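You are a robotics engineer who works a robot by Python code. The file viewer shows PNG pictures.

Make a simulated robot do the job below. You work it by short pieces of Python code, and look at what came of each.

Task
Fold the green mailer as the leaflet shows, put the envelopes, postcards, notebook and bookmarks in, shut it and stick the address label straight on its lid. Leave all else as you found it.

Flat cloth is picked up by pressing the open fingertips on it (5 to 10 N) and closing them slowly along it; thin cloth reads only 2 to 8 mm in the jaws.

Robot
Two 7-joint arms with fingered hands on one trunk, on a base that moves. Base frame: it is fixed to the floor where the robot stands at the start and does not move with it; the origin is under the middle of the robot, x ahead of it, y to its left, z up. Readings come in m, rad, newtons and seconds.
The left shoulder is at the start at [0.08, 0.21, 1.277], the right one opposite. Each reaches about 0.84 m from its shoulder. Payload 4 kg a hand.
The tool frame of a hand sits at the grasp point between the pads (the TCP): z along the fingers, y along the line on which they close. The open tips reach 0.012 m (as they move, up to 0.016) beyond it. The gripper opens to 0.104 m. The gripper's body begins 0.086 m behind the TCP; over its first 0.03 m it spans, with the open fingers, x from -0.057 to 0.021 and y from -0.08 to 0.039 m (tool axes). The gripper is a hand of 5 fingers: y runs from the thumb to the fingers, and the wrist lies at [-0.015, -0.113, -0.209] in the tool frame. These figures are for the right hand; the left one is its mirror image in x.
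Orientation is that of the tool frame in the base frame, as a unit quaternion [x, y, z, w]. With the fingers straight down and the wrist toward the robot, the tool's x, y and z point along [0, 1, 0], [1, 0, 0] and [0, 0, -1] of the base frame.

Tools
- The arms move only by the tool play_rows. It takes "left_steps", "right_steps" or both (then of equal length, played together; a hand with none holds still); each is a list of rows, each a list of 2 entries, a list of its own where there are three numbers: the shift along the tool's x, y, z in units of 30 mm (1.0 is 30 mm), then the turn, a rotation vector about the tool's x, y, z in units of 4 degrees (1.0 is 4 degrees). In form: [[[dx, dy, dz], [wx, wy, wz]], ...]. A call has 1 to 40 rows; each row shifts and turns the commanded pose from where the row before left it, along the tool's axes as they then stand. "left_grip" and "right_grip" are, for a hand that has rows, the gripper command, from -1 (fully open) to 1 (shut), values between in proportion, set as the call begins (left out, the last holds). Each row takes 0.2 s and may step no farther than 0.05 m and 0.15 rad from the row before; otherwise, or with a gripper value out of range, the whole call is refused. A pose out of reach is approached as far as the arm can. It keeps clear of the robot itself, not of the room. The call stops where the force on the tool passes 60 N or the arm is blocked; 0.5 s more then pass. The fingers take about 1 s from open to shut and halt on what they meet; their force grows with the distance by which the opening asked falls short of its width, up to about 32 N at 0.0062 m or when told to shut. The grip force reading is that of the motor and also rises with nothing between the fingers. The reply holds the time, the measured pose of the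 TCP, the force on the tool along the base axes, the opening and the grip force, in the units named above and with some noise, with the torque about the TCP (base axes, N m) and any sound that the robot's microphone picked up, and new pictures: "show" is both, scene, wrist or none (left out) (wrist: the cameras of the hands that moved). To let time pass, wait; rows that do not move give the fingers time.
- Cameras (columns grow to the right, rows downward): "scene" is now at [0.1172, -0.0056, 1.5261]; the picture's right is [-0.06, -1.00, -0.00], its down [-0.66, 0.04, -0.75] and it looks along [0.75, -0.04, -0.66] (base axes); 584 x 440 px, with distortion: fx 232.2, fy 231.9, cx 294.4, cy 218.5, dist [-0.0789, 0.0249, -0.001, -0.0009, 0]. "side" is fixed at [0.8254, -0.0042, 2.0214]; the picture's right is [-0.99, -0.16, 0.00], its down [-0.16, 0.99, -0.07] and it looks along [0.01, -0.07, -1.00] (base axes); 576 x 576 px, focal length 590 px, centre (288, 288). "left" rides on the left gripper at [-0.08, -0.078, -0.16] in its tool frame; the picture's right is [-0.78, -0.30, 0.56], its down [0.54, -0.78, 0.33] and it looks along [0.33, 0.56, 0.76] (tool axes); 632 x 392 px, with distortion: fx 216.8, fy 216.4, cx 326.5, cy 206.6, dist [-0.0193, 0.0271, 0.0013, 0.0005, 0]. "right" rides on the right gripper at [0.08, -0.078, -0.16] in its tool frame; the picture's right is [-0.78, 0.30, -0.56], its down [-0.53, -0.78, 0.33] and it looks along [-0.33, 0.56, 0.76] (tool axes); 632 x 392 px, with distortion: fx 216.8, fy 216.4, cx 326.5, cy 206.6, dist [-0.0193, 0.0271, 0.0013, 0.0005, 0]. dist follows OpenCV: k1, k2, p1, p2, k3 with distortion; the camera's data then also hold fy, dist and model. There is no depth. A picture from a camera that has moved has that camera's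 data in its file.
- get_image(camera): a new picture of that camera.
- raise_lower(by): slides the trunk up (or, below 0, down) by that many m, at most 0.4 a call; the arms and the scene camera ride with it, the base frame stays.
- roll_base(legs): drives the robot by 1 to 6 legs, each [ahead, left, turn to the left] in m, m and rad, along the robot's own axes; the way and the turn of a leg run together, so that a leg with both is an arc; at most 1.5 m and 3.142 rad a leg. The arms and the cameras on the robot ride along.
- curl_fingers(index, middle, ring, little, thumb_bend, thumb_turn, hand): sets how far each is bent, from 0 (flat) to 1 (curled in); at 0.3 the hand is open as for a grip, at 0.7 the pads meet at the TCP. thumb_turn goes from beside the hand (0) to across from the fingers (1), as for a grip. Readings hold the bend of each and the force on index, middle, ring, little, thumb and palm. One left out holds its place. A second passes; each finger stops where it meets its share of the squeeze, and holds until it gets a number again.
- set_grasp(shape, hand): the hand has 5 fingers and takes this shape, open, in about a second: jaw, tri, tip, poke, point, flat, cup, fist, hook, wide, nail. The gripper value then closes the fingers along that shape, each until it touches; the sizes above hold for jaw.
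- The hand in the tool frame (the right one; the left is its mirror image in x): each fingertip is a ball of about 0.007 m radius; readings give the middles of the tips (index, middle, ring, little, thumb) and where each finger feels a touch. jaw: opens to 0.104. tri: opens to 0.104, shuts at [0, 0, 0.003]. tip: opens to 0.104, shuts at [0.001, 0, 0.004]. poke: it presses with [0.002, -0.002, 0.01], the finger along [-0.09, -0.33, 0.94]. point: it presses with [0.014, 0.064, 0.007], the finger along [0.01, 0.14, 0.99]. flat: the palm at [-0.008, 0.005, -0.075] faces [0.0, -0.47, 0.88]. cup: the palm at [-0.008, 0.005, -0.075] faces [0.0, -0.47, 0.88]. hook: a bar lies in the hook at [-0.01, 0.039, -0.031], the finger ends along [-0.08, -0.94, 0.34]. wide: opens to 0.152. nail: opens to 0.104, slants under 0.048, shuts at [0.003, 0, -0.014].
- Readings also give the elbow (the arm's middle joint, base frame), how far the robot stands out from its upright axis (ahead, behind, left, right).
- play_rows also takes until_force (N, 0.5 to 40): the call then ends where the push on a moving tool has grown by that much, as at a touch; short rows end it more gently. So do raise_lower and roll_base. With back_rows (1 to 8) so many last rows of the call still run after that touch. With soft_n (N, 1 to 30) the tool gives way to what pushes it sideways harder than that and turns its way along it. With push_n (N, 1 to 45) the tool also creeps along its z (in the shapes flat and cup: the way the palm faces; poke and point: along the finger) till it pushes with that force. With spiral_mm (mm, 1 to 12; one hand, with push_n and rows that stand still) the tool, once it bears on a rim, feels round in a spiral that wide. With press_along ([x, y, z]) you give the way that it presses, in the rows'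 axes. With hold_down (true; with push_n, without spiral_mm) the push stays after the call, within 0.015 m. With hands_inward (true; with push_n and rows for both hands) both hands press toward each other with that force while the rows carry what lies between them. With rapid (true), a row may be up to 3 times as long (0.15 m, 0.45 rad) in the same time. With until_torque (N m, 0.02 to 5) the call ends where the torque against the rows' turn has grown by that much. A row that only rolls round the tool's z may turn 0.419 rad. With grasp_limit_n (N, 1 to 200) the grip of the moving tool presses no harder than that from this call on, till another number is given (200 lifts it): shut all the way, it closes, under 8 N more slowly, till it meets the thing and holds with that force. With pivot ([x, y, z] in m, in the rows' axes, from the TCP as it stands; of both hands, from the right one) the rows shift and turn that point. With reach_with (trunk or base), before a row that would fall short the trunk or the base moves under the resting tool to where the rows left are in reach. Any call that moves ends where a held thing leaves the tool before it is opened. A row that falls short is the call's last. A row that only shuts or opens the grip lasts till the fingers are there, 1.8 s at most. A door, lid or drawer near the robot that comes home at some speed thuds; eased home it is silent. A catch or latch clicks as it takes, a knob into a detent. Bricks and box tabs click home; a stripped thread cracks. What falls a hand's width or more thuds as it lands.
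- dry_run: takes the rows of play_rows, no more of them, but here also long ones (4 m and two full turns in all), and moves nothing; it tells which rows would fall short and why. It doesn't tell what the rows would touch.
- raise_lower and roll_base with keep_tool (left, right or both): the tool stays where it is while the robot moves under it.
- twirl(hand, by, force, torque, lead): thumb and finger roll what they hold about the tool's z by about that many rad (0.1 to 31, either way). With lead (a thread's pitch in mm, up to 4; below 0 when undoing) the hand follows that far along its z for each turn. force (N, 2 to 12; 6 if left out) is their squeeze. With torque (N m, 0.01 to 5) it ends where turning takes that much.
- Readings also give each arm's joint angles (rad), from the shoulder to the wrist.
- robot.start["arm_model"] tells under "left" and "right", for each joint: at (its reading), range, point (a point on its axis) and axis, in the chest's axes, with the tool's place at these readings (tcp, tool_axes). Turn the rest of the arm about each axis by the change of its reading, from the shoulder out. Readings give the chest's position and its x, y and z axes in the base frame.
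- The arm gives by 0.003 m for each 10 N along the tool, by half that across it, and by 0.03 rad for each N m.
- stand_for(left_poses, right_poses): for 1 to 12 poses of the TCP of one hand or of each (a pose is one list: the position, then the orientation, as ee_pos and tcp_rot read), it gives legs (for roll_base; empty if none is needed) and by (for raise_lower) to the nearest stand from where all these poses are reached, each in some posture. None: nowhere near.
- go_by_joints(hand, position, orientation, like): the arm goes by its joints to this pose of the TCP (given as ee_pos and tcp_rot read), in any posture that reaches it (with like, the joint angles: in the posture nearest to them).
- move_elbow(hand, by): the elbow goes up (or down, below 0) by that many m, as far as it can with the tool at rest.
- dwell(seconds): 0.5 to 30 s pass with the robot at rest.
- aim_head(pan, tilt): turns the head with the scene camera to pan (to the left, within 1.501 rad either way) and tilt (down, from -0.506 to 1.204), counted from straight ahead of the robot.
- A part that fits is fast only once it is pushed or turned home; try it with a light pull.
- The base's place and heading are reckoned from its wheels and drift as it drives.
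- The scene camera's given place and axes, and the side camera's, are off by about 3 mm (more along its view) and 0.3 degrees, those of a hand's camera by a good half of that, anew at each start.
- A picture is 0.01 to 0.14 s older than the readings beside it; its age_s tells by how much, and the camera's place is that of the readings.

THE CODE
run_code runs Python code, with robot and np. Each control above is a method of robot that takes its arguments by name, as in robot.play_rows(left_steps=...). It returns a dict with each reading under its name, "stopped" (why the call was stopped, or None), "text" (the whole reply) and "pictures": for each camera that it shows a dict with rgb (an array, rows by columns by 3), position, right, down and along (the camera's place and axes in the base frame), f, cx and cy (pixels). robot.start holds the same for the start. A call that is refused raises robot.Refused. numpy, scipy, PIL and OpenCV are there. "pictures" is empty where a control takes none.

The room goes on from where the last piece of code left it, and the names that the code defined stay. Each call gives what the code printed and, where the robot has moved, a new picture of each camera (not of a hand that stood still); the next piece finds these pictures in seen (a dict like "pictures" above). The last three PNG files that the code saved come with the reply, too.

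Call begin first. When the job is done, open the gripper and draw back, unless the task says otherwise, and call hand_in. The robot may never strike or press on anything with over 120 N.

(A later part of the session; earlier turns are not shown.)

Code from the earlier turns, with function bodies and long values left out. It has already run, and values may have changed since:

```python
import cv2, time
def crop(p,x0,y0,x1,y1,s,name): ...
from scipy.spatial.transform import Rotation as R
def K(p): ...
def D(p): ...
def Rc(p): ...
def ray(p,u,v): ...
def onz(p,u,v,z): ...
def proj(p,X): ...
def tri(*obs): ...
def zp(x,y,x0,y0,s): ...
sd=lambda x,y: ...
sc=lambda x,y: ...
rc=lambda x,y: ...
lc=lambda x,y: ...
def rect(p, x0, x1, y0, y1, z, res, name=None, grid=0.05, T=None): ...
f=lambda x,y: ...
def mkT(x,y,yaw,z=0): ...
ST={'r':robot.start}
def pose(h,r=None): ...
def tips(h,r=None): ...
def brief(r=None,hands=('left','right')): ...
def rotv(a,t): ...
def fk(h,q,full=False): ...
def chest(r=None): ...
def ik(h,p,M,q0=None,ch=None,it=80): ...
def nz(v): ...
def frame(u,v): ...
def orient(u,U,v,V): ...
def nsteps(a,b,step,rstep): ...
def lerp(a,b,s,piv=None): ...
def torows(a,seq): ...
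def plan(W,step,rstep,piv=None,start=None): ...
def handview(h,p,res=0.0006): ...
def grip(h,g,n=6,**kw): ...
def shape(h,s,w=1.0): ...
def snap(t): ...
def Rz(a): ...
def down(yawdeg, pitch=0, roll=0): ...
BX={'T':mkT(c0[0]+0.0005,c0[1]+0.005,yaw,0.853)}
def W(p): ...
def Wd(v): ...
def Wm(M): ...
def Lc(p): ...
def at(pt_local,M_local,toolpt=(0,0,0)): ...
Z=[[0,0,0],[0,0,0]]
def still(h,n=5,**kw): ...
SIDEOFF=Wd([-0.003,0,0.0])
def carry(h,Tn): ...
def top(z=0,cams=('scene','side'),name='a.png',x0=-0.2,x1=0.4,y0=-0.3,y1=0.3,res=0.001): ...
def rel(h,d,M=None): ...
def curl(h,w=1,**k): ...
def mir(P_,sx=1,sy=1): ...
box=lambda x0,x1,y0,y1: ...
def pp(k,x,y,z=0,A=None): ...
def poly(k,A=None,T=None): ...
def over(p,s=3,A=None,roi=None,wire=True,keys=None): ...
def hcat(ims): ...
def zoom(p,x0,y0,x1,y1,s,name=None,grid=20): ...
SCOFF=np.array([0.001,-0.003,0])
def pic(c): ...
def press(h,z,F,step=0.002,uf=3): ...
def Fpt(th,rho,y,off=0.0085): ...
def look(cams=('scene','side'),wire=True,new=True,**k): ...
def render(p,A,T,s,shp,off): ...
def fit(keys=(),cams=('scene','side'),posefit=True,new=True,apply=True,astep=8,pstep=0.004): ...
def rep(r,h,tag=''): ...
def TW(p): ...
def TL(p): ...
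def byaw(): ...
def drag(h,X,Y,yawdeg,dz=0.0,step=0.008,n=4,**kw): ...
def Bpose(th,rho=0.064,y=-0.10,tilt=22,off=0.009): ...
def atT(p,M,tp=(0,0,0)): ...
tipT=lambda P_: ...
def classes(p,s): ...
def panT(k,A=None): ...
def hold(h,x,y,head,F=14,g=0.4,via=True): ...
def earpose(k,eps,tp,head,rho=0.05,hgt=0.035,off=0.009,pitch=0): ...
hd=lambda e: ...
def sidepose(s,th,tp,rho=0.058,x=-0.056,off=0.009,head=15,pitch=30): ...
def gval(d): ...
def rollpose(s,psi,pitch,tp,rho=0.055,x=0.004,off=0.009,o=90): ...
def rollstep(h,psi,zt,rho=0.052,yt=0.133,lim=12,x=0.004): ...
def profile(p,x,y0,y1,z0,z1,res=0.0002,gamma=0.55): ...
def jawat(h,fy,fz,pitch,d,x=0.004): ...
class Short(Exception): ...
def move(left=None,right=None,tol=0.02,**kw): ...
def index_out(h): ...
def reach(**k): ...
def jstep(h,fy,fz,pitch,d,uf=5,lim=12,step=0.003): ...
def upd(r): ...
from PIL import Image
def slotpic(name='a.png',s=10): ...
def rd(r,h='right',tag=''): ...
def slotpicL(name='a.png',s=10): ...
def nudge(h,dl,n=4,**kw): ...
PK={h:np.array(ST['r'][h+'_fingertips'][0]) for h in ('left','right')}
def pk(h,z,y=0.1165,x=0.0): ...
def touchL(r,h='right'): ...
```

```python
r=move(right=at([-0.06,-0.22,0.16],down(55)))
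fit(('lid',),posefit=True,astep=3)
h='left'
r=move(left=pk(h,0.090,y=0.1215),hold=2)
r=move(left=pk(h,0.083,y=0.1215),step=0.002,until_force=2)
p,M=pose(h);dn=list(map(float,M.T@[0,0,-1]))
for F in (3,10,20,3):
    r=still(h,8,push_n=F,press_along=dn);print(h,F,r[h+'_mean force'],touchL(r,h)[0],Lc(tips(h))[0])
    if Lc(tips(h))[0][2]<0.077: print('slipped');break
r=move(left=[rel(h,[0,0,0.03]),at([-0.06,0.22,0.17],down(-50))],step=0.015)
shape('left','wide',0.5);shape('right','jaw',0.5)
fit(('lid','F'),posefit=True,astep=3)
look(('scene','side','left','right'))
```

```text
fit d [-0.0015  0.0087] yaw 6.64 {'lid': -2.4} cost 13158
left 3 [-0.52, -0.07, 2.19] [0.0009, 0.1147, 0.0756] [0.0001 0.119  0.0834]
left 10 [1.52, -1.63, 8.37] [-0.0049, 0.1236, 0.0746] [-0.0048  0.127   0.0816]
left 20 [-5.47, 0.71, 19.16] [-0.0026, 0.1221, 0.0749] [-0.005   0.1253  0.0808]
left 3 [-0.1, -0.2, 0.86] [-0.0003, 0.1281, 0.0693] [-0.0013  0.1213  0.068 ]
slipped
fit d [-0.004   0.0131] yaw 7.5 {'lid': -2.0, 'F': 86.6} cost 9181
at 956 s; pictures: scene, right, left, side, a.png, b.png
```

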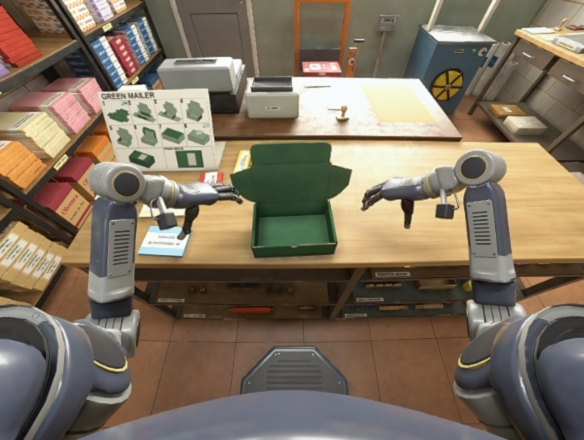

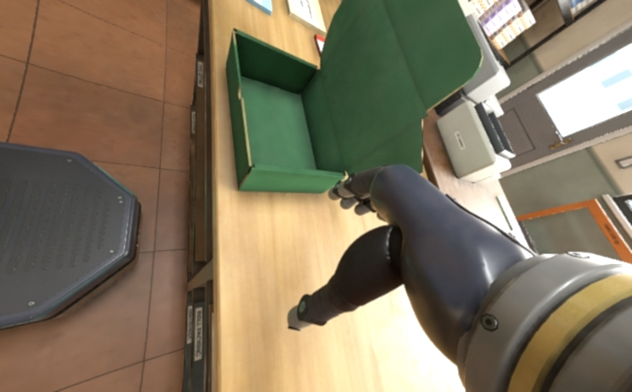

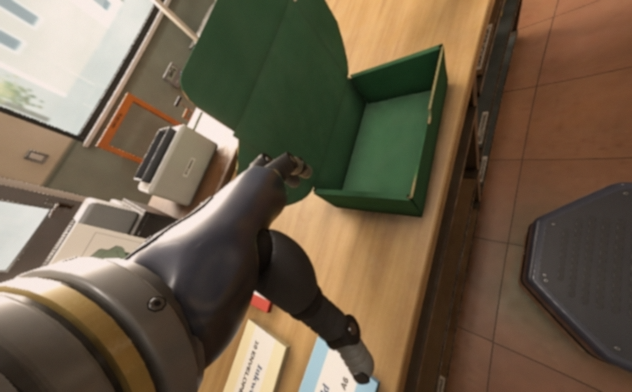

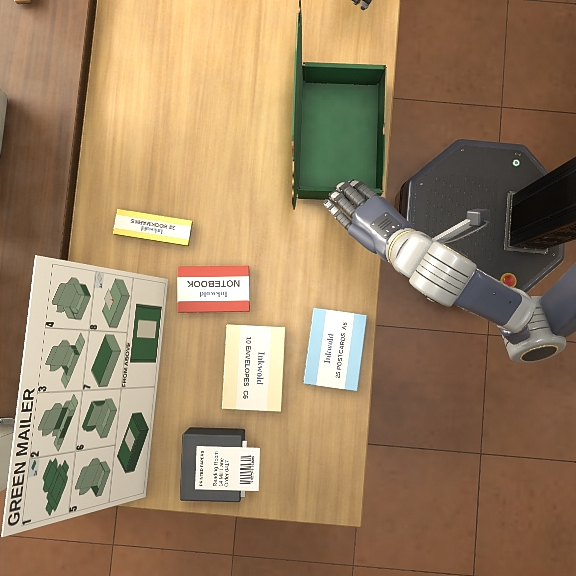

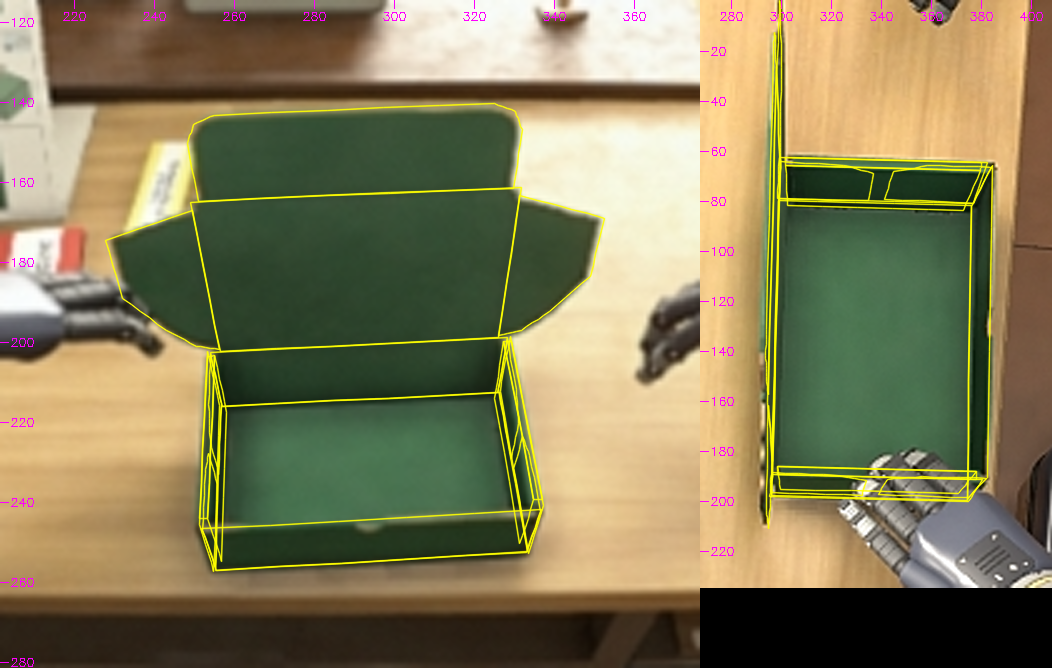

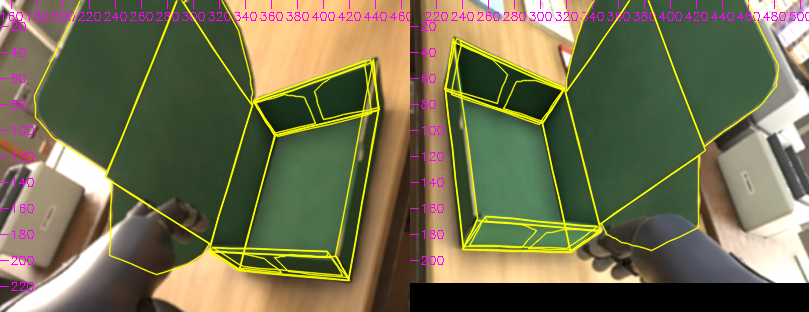

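```python
print(SIDEOFF,SCOFF,BX['T'][:3,3],byaw())
r=move(left=(np.array([0.70,-0.12,1.06]),down(-10,10)))
P={c:pic(c) for c in ('side','scene','left')}
a=rect(P['side'],0.64,1.24,-0.24,0.36,0.872,0.0007,grid=0.05);Image.fromarray(a).save('a.png')
b=rect(P['left'],0.64,1.24,-0.24,0.36,0.872,0.0007,grid=0.05);c=rect(P['scene'],0.64,1.24,-0.24,0.36,0.872,0.0007,grid=0.05)
Image.fromarray(hcat([b,c])[:,:1700]).save('b.png')
Image.fromarray(P['left']['rgb']).resize((1580,980),Image.BICUBIC).save('c.png')
```

```text
[-0.003  -0.0005  0.    ] [ 0.001 -0.003  0.   ] [ 0.7871 -0.3986  0.862 ] 7.497746770784939
at 960 s; pictures: scene, left, side, a.png, b.png, c.png
```

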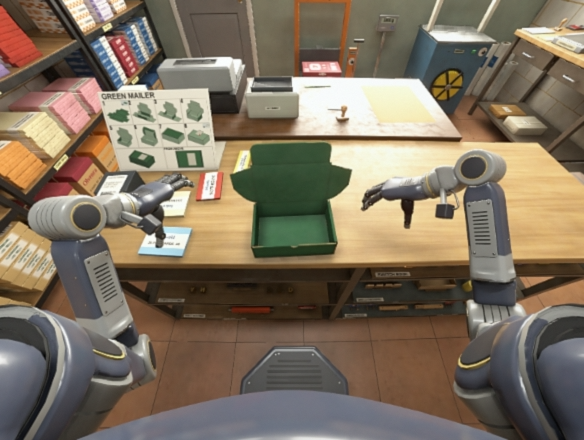

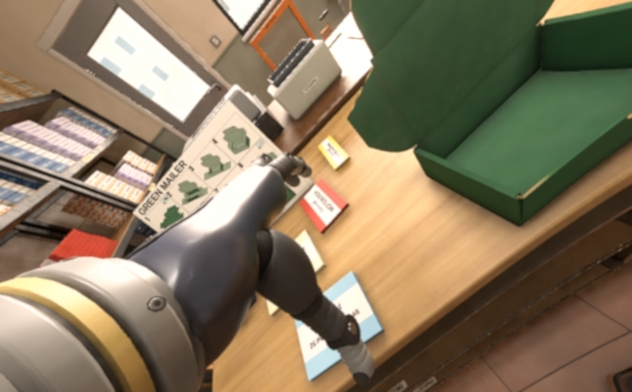

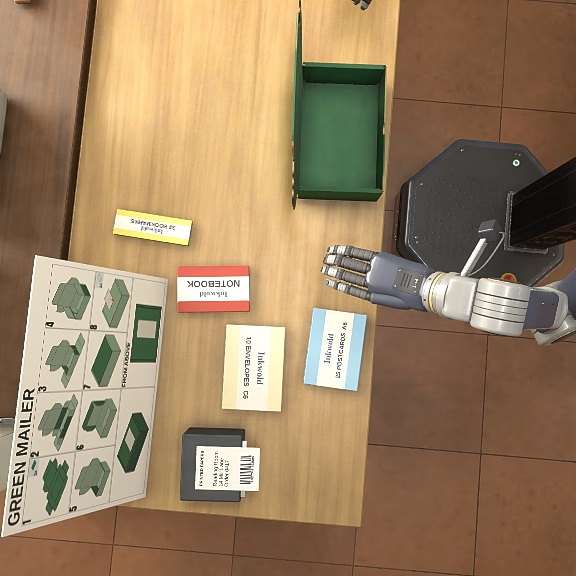

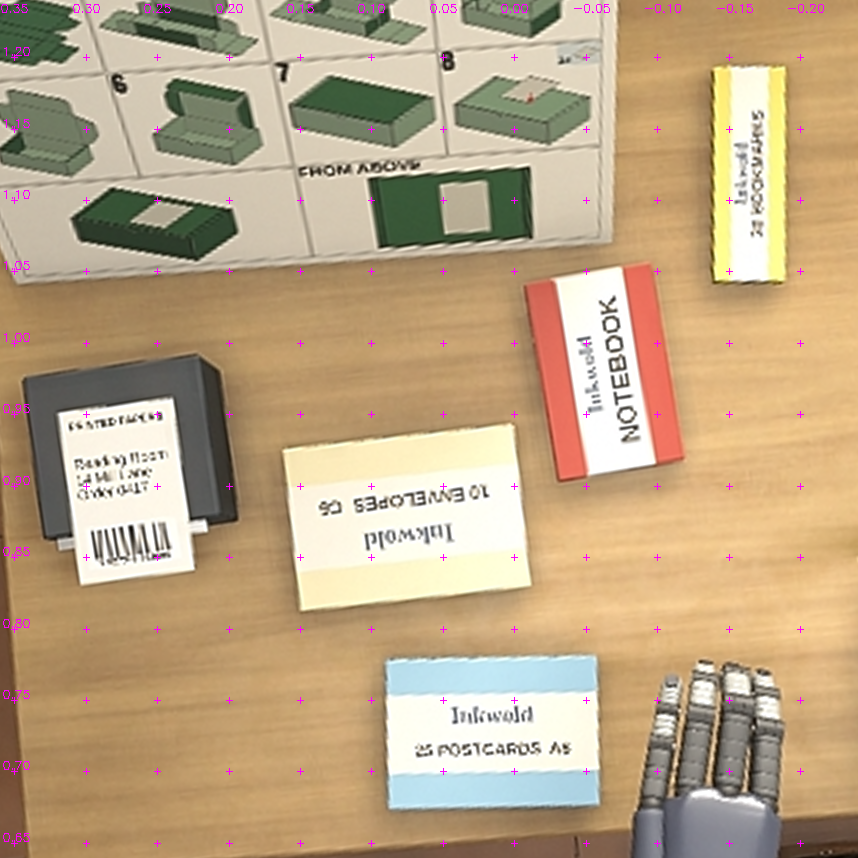

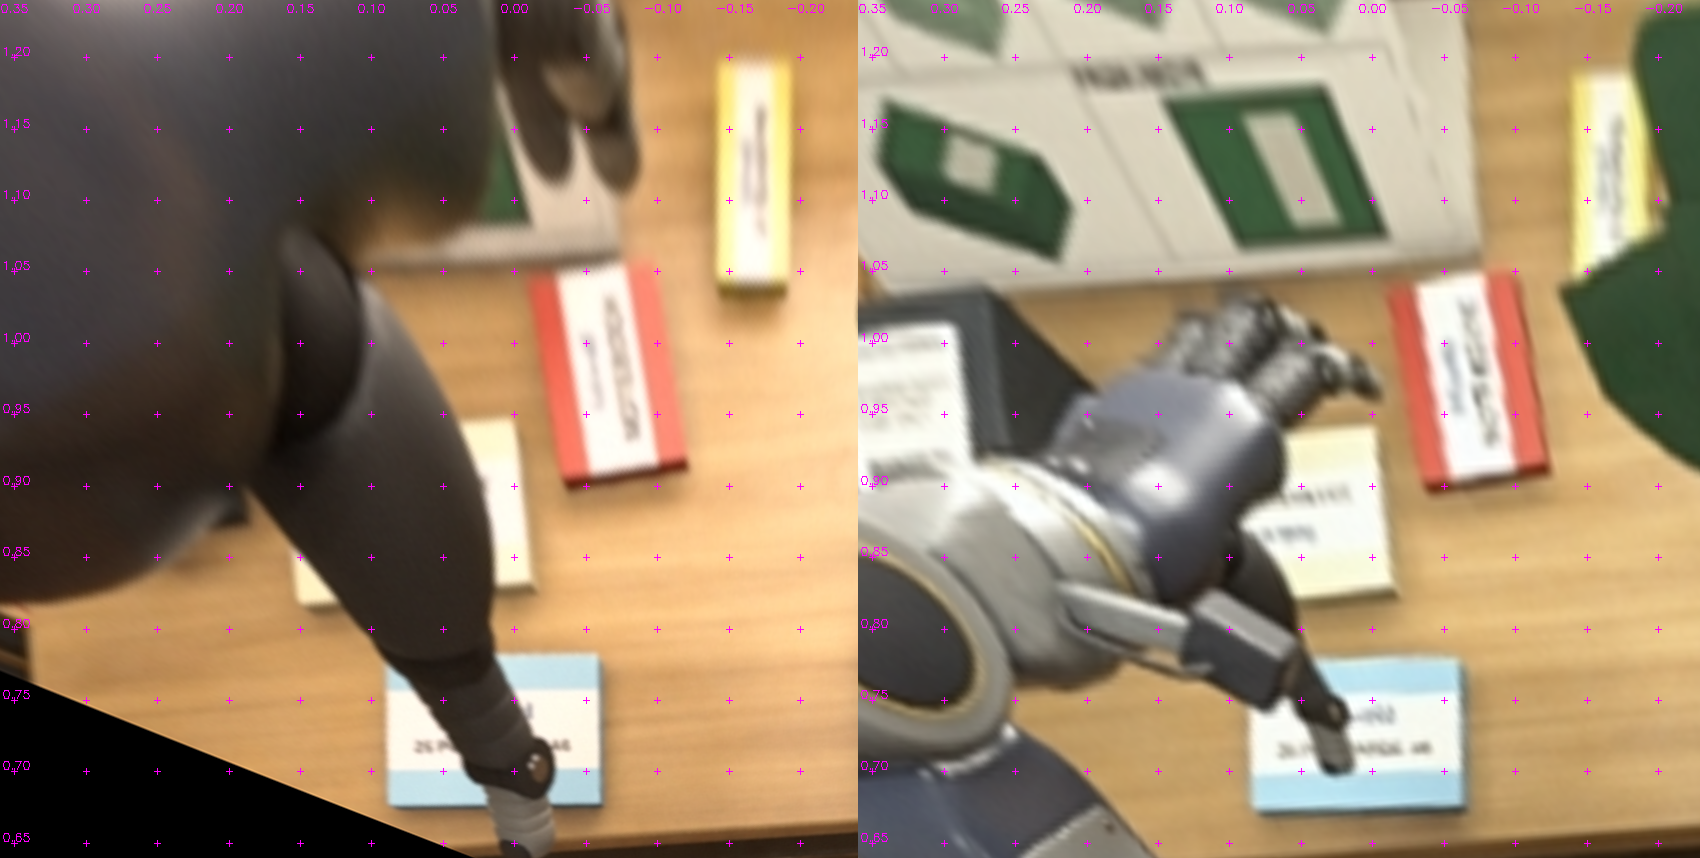

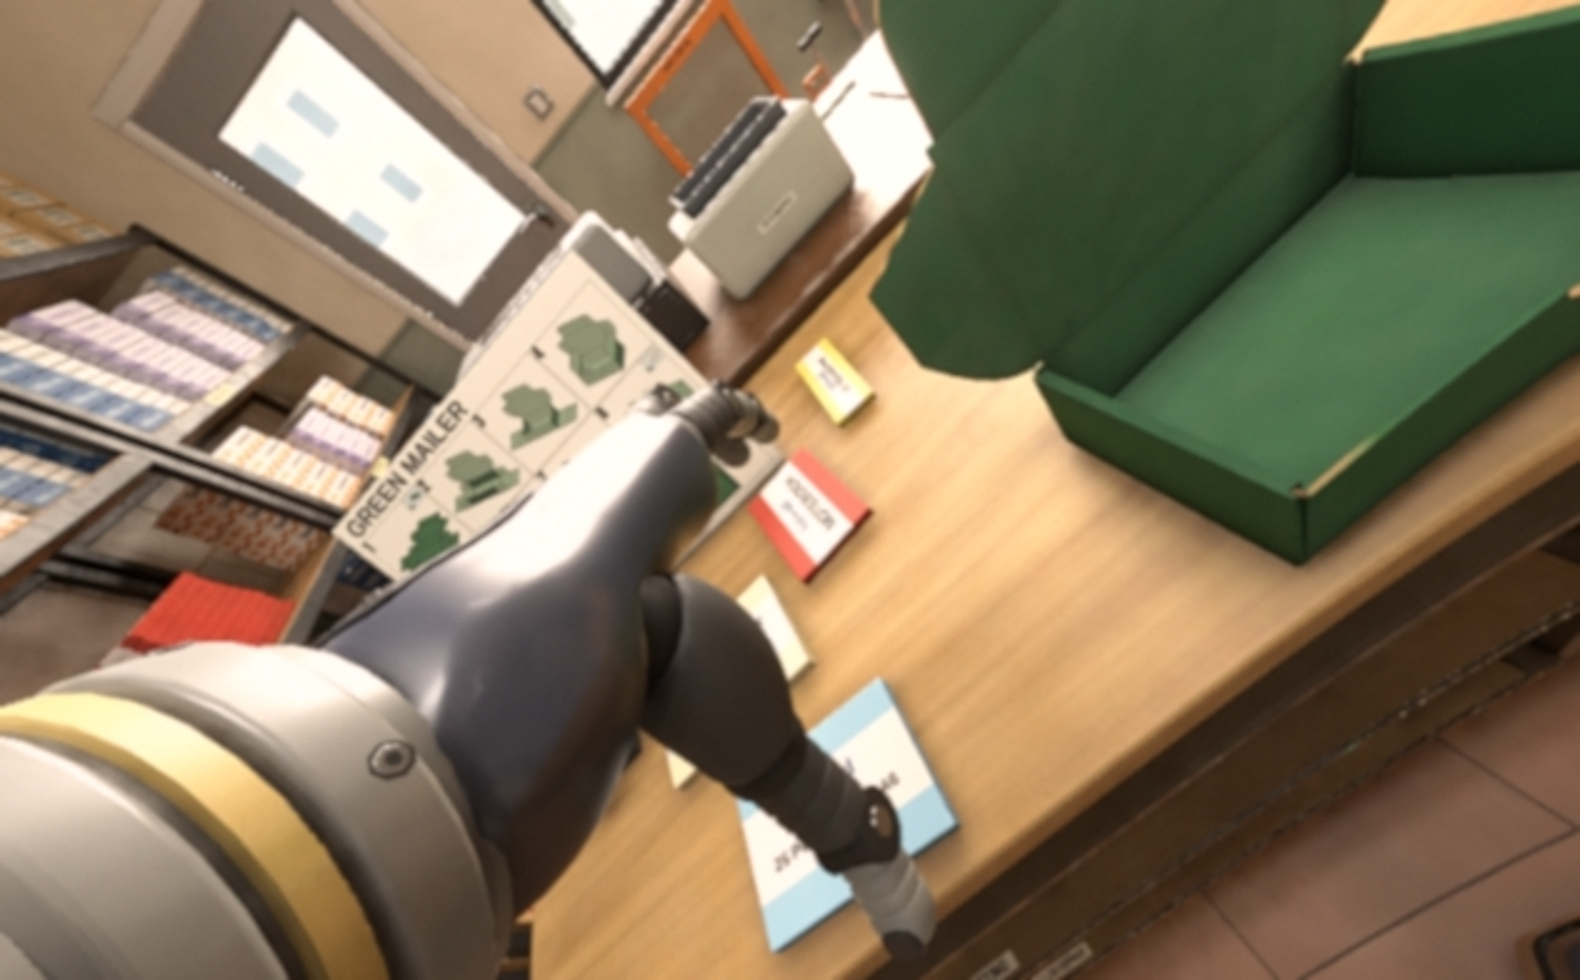

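```python
for w in (0.152,0.135,0.125,0.112,0.10,0.088):
    r=grip('left',1-2*w/0.152,6);T=np.mean([still('left',1)['left_fingertips'] for _ in range(3)],0);print(w,r['left_width'],np.round(T,4).tolist())
IT={'env':(0.878,0.073,6.2,0.114),'post':(0.728,0.013,1.0,0.105),'note':(0.9796,-0.065,9.8,0.09),'book':(1.118,-0.167,0.0,0.05)}
def P7(p,M): return list(map(float,p))+list(map(float,R.from_matrix(M).as_quat()))
bx=BX['T'][:3,3]
sets={'env':[P7([0.878,0.073,0.87],down(6)),P7([0.878,0.073,1.0],down(6)),P7([bx[0],bx[1],0.87],down(7.5)),P7([bx[0],bx[1],1.0],down(7.5))],
'note':[P7([0.97,-0.065,0.87],down(-80)),P7([bx[0],bx[1],0.88],down(7.5)),P7([bx[0],bx[1],1.0],down(7.5))],
'book':[P7([1.11,-0.167,0.87],down(-90)),P7([1.11,-0.167,0.93],down(-90)),P7([bx[0],bx[1],0.88],down(7.5)),P7([bx[0],bx[1],1.0],down(7.5))]}
for k,v in sets.items(): print(k,robot.stand_for(left_poses=v)['text'])
print('all',robot.stand_for(left_poses=sets['env']+sets['note'][:1]+sets['book'][:2])['text'])
```

```text
0.152 0.1514 [[-0.0054, 0.0834, -0.0139], [0.011, 0.0831, -0.0129], [0.0271, 0.0836, -0.0175], [0.0453, 0.0765, -0.0366], [0.0008, -0.0838, -0.0153]]
0.135 0.1345 [[-0.0055, 0.0736, -0.0071], [0.0102, 0.074, -0.0064], [0.027, 0.0751, -0.01], [0.0427, 0.071, -0.0305], [0.0004, -0.0748, -0.0081]]
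0.125 0.1245 [[-0.0059, 0.0693, -0.0043], [0.0105, 0.0701, -0.0031], [0.0275, 0.0698, -0.0062], [0.0425, 0.0663, -0.0257], [0.0007, -0.0698, -0.0033]]
0.112 0.1132 [[-0.0064, 0.0625, 0.0007], [0.011, 0.0632, 0.0019], [0.028, 0.0641, -0.0021], [0.0428, 0.0611, -0.0226], [-0.0002, -0.063, -0.0009]]
0.1 0.0957 [[-0.0059, 0.0569, 0.0031], [0.0108, 0.0571, 0.0038], [0.0279, 0.0582, 0.0003], [0.0428, 0.0564, -0.018], [0.0, -0.0575, 0.0022]]
0.088 0.0877 [[-0.0063, 0.0516, 0.0039], [0.0105, 0.0506, 0.0043], [0.0271, 0.0522, -0.0005], [0.0417, 0.0512, -0.0163], [-0.0001, -0.0517, 0.0031]]
env legs: [[0.075, 0.075, 0.0]]
by: 0.0
note legs: [[0.075, 0.225, 0.0], [0.0, 0.0, -0.524]]
by: -0.1
book legs: None
by: None
all legs: None
by: None
at 979 s; pictures: scene, left, side
```

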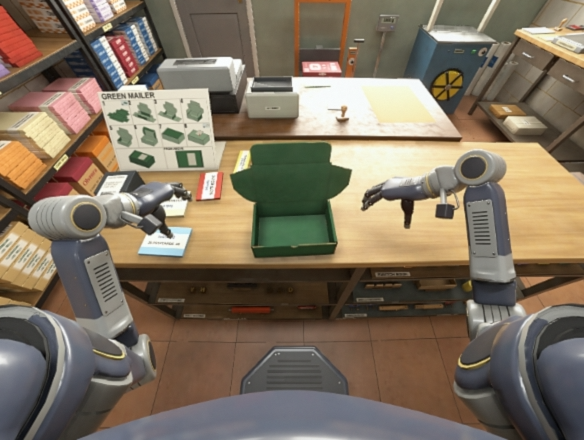

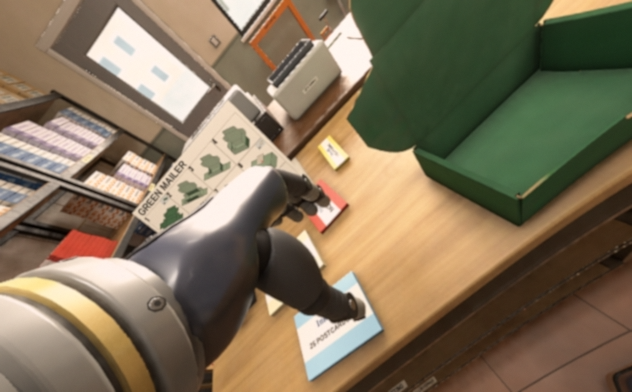

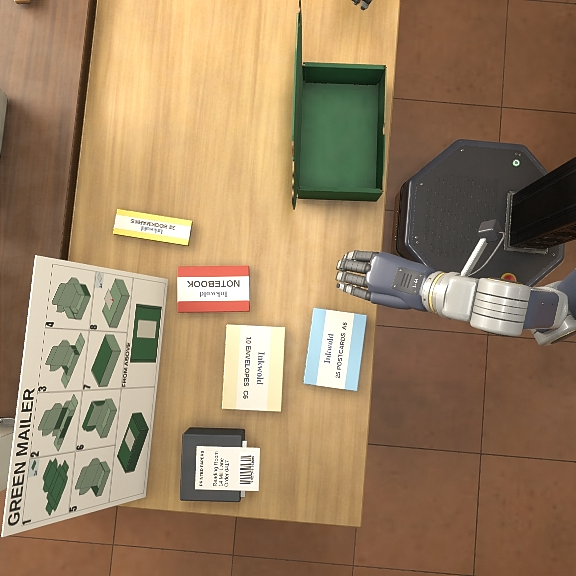

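```python
r=move(right=(np.array([0.62,-0.80,1.03]),down(20,10)))
r=upd(robot.roll_base(legs=[[0.05,0.10,0.0]]));print([l for l in r['text'].split('\n') if 'robot x' in l or 'stands' in l],r['stopped'])
grip('left',1-2*0.127/0.152,4)
x,y,yw,w=IT['env']
def itp(k,z,dx=0,dy=0,head=None,pitch=0.8):
    x,y,yw,w=IT[k];hd=yw if head is None else head;M=down(hd,pitch)
    return np.array([x+dx,y+dy,z])-M@np.array([0.003,0,0]),M
ws=[itp('env',0.95),itp('env',0.866),itp('env',1.0),at([0,0,0.15],down(0,0.8),[0.003,0,0]),at([0,0,0.008],down(0,0.8),[0.003,0,0])]
r=move(left=ws,dry=True)
look(('scene','side'))
```

```text
['robot x, y, heading: [0.3253, -0.3288, 0.07]', 'stands out: [0.509, 0.27, 0.391, 0.496]'] None
every row is in reach
left fingertips at the last pose, as now bent (base frame): [[0.859, -0.399, 0.876], [0.857, -0.382, 0.875], [0.855, -0.365, 0.879], [0.847, -0.352, 0.897], [0.718, -0.411, 0.874]]
at 987 s; pictures: scene, right, left, side, a.png
```

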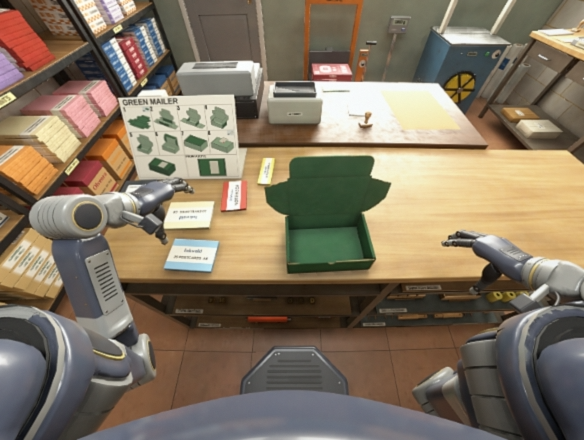

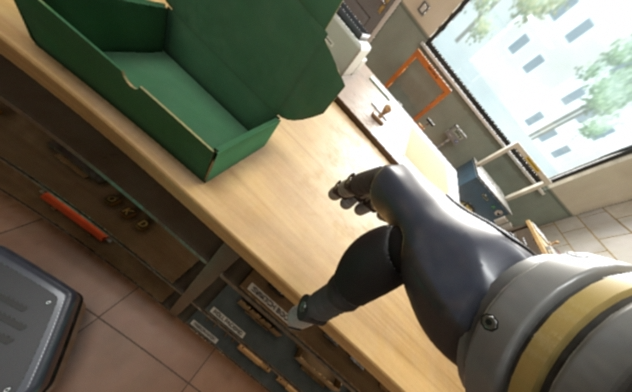

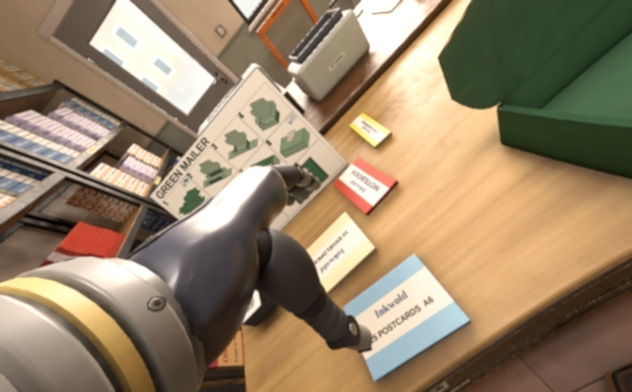

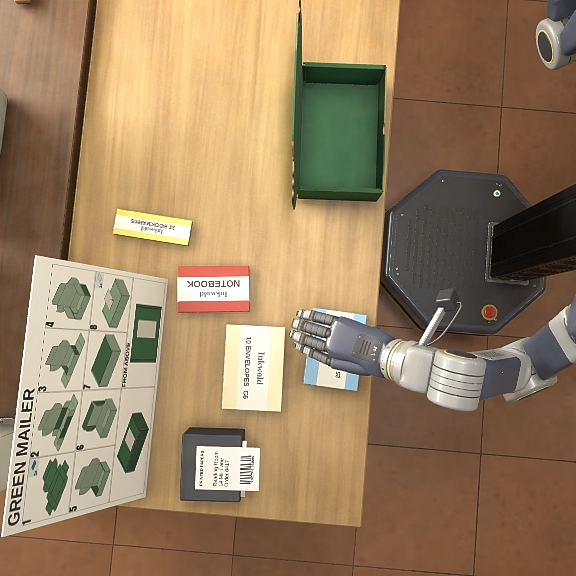

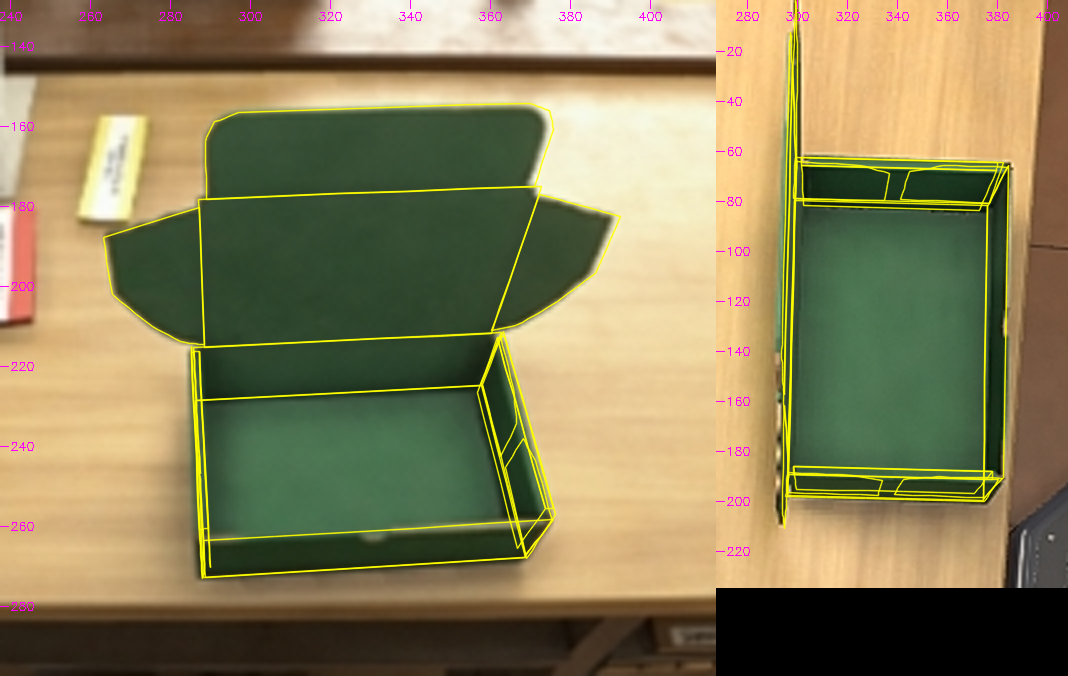

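```python
DIM={'env':(0.114,0.162),'post':(0.105,0.148),'note':(0.14,0.09),'book':(0.15,0.05)}
def itpoly(k,z=0.869):
    x,y,yw,_=IT[k];a,b=DIM[k];Q=np.array([[a,b,0],[a,-b,0],[-a,-b,0],[-a,b,0]])/2@Rz(yw).T
    return Q+[x,y,z]
def showit(cam='left',name='a.png',s=2.5,extra=()):
    p=pic(cam);c=cv2.resize(p['rgb'],None,fx=s,fy=s,interpolation=cv2.INTER_CUBIC)
    for Q in [itpoly(k) for k in IT]+list(extra):
        Q=np.vstack([np.linspace(Q[i],Q[(i+1)%len(Q)],6) for i in range(len(Q))])
        cc=(Q-p['position'])@Rc(p)
        if (cc[:,2]<0.02).any() or (np.linalg.norm(cc[:,:2],axis=1)/cc[:,2]).max()>2.2: continue
        cv2.polylines(c,[np.round((proj(p,Q)+.5)*s).astype(np.int32)],True,(0,255,255),1,cv2.LINE_AA)
    Image.fromarray(c).save(name);return p
r=move(left=[itp('env',0.96),itp('env',0.885)],hold=3)
print(tips('left'))
p=showit()
```

```text
[[0.9503 0.0715 0.8903]
 [0.9483 0.0876 0.8893]
 [0.9475 0.1059 0.893 ]
 [0.9403 0.1191 0.9108]
 [0.8098 0.0615 0.888 ]]
at 992 s; pictures: scene, left, side, a.png
```

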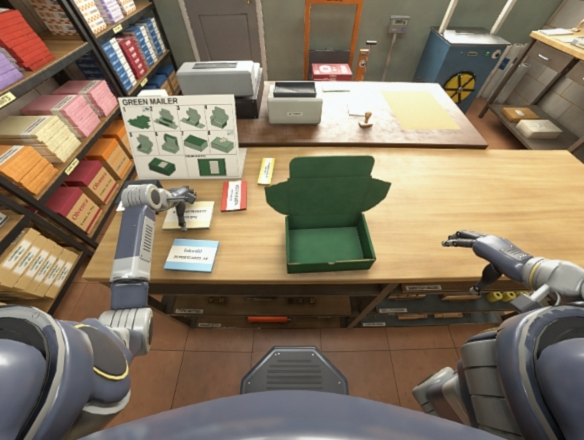

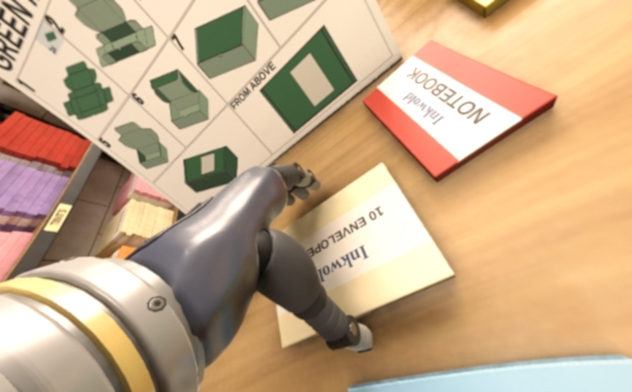

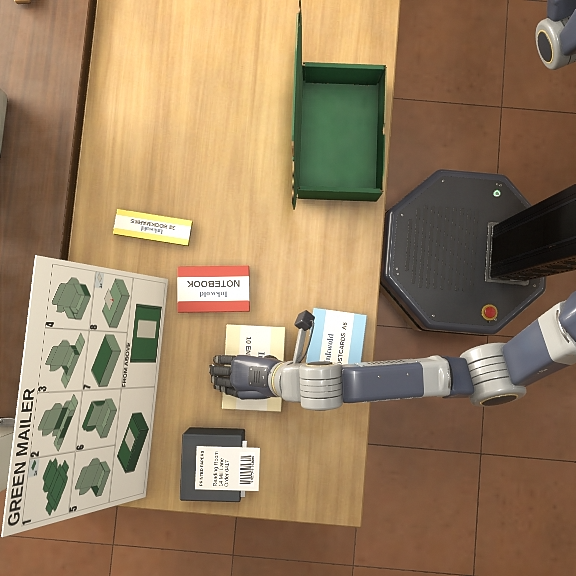

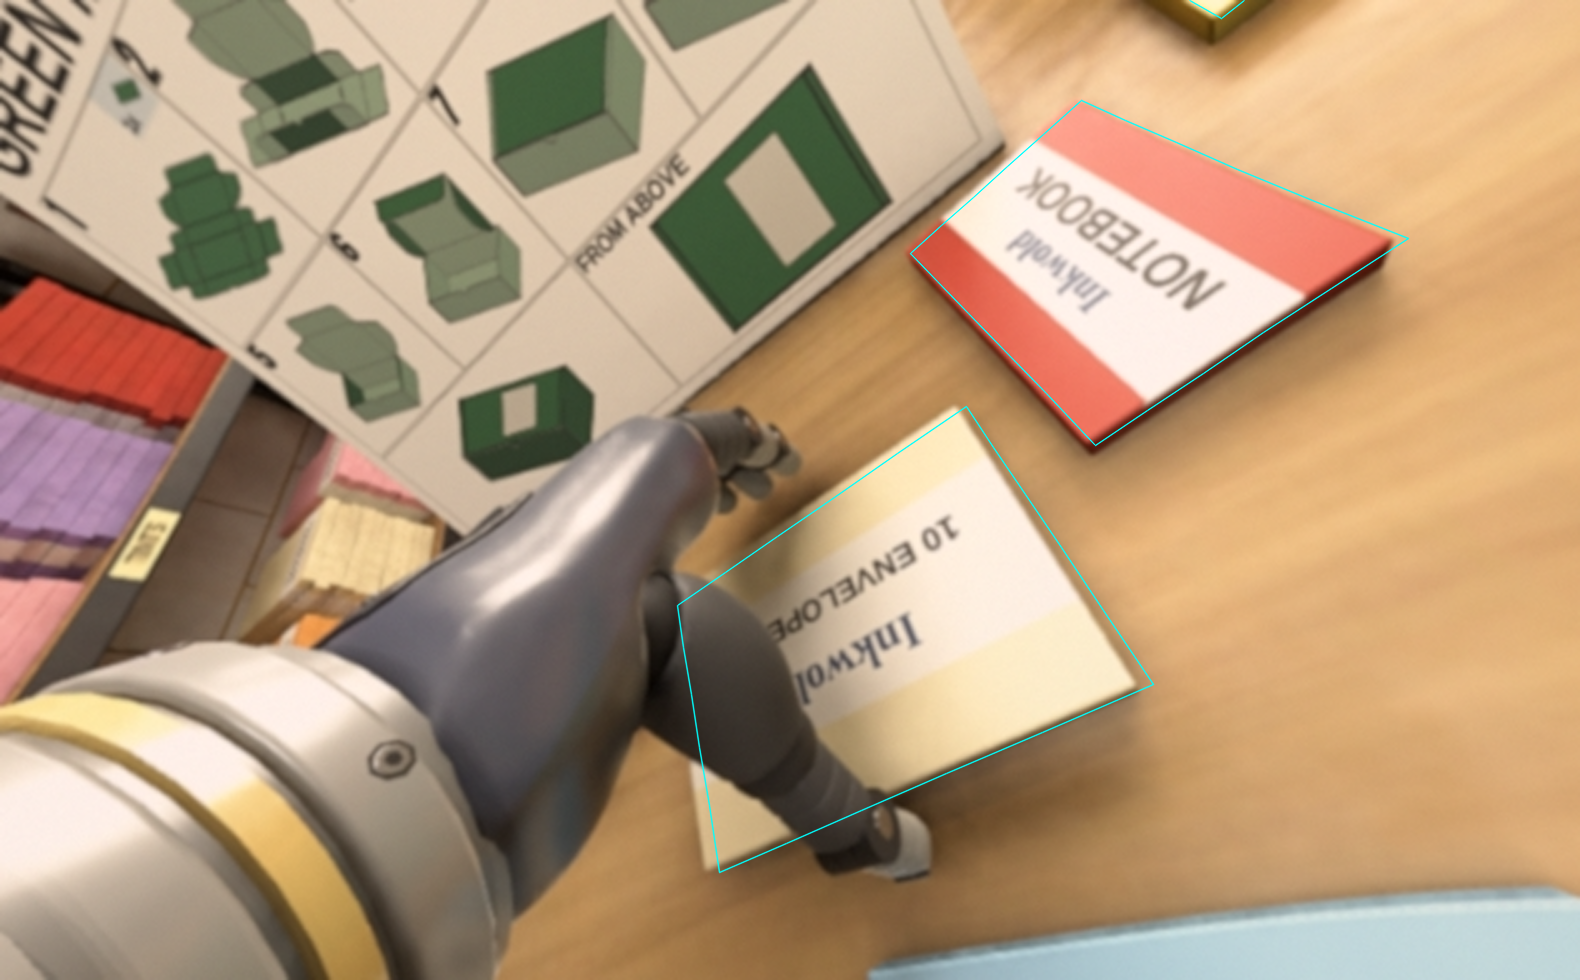

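```python
IT['env']=(0.879,0.077,6.2,0.114);IT['note']=(0.9806,-0.062,9.8,0.09);IT['post']=(0.729,0.017,1.0,0.105);IT['book']=(1.119,-0.164,0,0.05)
r=move(left=itp('env',0.874),step=0.005,hold=2,until_force=3)
r=move(left=itp('env',0.859),step=0.0015,until_force=2.5)
r=still('left',3);print(r['left_mean force'],r['left_finger forces'],pose('left')[0],tips('left')[:,2])
```

```text
STOP stopped in row 10 (left hand): the force on the tool changed by as much as was asked; the commanded pose now lies on the row's line, as far along as the tool got
  err left [-0.0011 -0.0004  0.0044] 0.003
[0.18, -0.32, 0.13] [0.0, 0.0, 0.0, 0.0, 0.1, 0.0] [0.8782 0.0737 0.8634] [0.8686 0.8677 0.8715 0.89   0.8673]
at 998 s; pictures: scene, left, side
```

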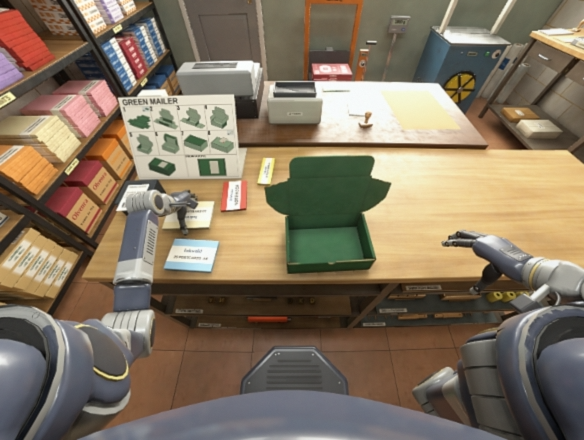

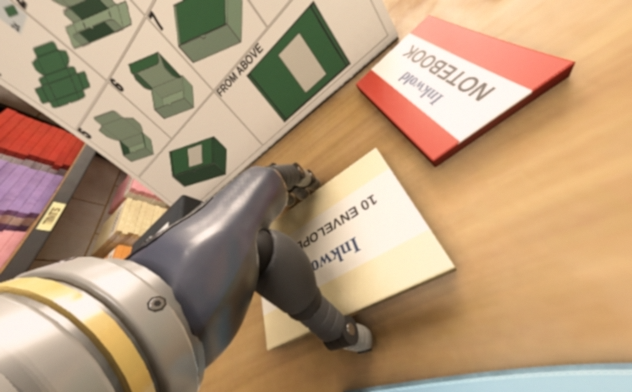

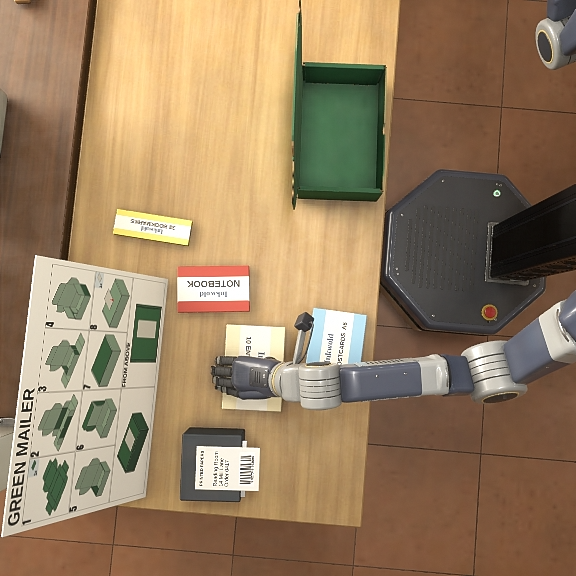

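```python
def nudgeW(h,dw,n=4,rows=1,**kw):
    p,M=pose(h);d=M.T@np.array(dw,float)/0.03/rows
    return upd(robot.play_rows(**{h+'_steps':[[list(map(float,d)),[0,0,0]]]*rows+[Z]*n},**kw))
def pr(r,h='left',tag=''): print(tag,r['stopped'],'w',r[h+'_width'],'ff',r[h+'_finger forces'],'F',r.get(h+'_mean force'),'tcp',pose(h)[0],'tipz',tips(h)[[0,1,4],2])
r=nudgeW('left',[0,0,0.003],n=4,left_grip=1-2*0.118/0.152,grasp_limit_n=10);pr(r)
r=still('left',8,left_grip=1.0,grasp_limit_n=10);pr(r)
print(touchL(r,'left'))
r=nudgeW('left',[0,0,0.02],n=4,rows=5);pr(r)
p=showit()
```

```text
None w 0.1166 ff [0.1, 0.1, 0.1, 0.0, 0.0, 0.0] F [0.05, -0.06, -0.14] tcp [0.8776 0.0724 0.8665] tipz [0.8682 0.8672 0.8673]
 None w 0.1079 ff [6.9, 4.9, 2.1, 0.1, 12.3, 0.0] F [0.18, 0.22, 2.89] tcp [0.8778 0.0729 0.8692] tipz [0.8689 0.8671 0.8676]
[[0.2072, 0.4486, 0.0113], [0.2108, 0.464, 0.0028], [0.2086, 0.4825, 0.0109], None, [0.0936, 0.4556, 0.0105]]
 None w 0.1079 ff [6.4, 3.2, 1.7, 0.0, 11.1, 0.0] F [0.16, 0.05, -0.56] tcp [0.8783 0.0745 0.8855] tipz [0.8849 0.883  0.8843]
at 1006 s; pictures: scene, left, side, a.png
```

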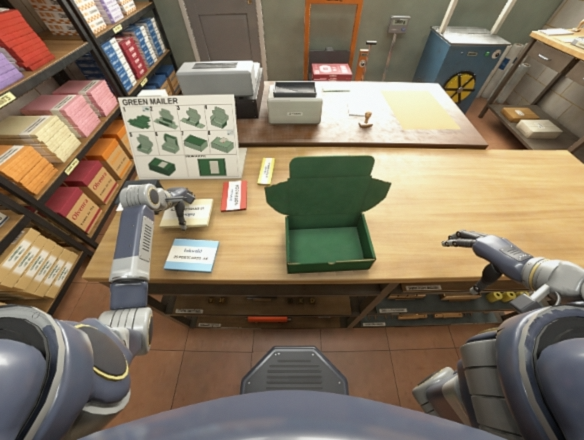

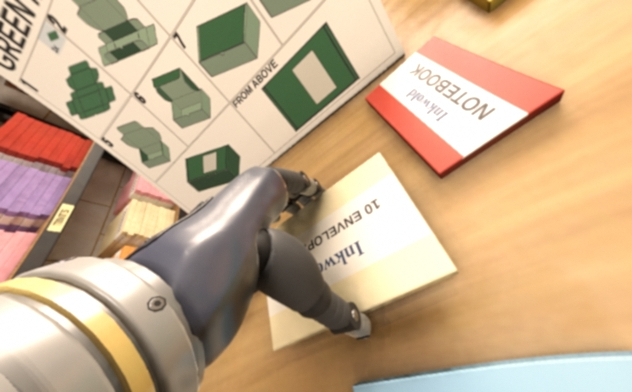

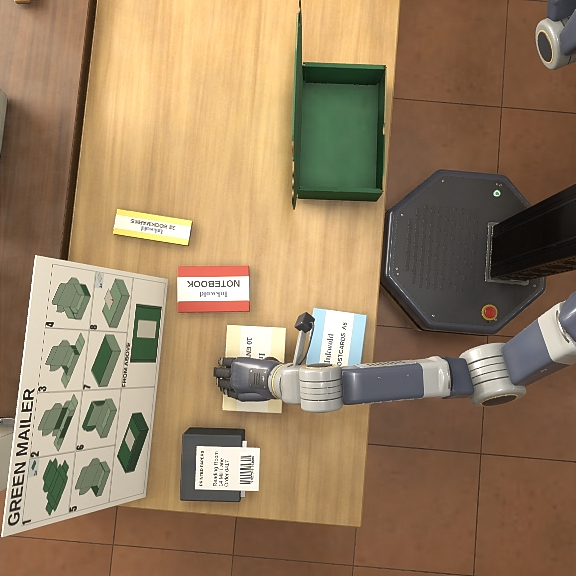

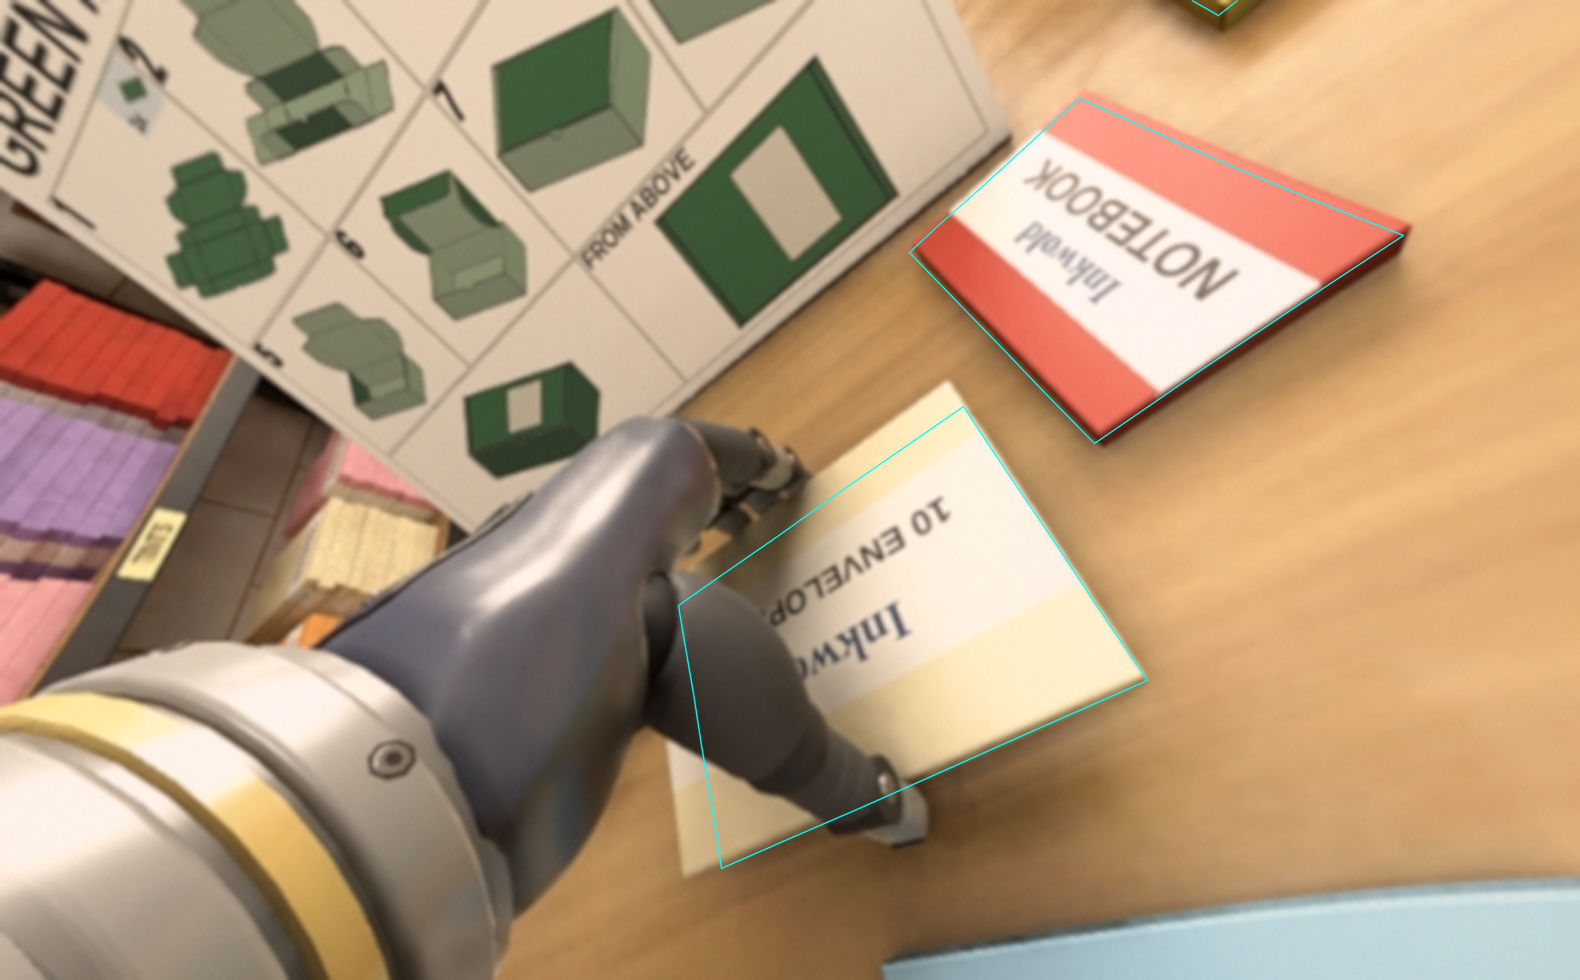

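```python
def inb(x,y,z,head=0,pitch=0.8): return at([x,y,z],down(head,pitch),[0.003,0,0])
r=move(left=[itp('env',0.95),inb(-0.03,0.33,0.125),inb(-0.03,0.0,0.125),inb(-0.004,0,0.115)],step=0.015);pr(r)
r=move(left=inb(-0.003,0,0.075),step=0.005,until_force=3,hold=3);pr(r)
print(Lc(tips('left')))
look(('scene','side','left','right'))
```

```text
STOP stopped in row 21 (left hand): the held thing left the tool; the commanded pose is now the measured one
  err left [-0.0502  0.339   0.0088] 0.008
 stopped in row 21 (left hand): the held thing left the tool; the commanded pose is now the measured one w 0.0856 ff [0.0, 0.0, 0.0, 0.1, 0.0, 0.0] F None tcp [ 0.7333 -0.0631  0.9858] tipz [0.9823 0.9825 0.9816]
  err left [ 0.002  -0.0014 -0.002 ] 0.01
 None w 0.0 ff [0.0, 0.0, 0.0, 0.0, 0.0, 0.0] F [-0.22, -0.33, -0.04] tcp [ 0.7865 -0.4034  0.935 ] tipz [0.9314 0.933  0.9326]
[[ 0.0024 -0.0102  0.0694]
 [ 0.0008  0.0062  0.071 ]
 [ 0.0029  0.0227  0.0739]
 [ 0.0417  0.0381  0.0861]
 [-0.0055 -0.0035  0.0706]]
at 1028 s; pictures: scene, left, side, a.png, b.png
```

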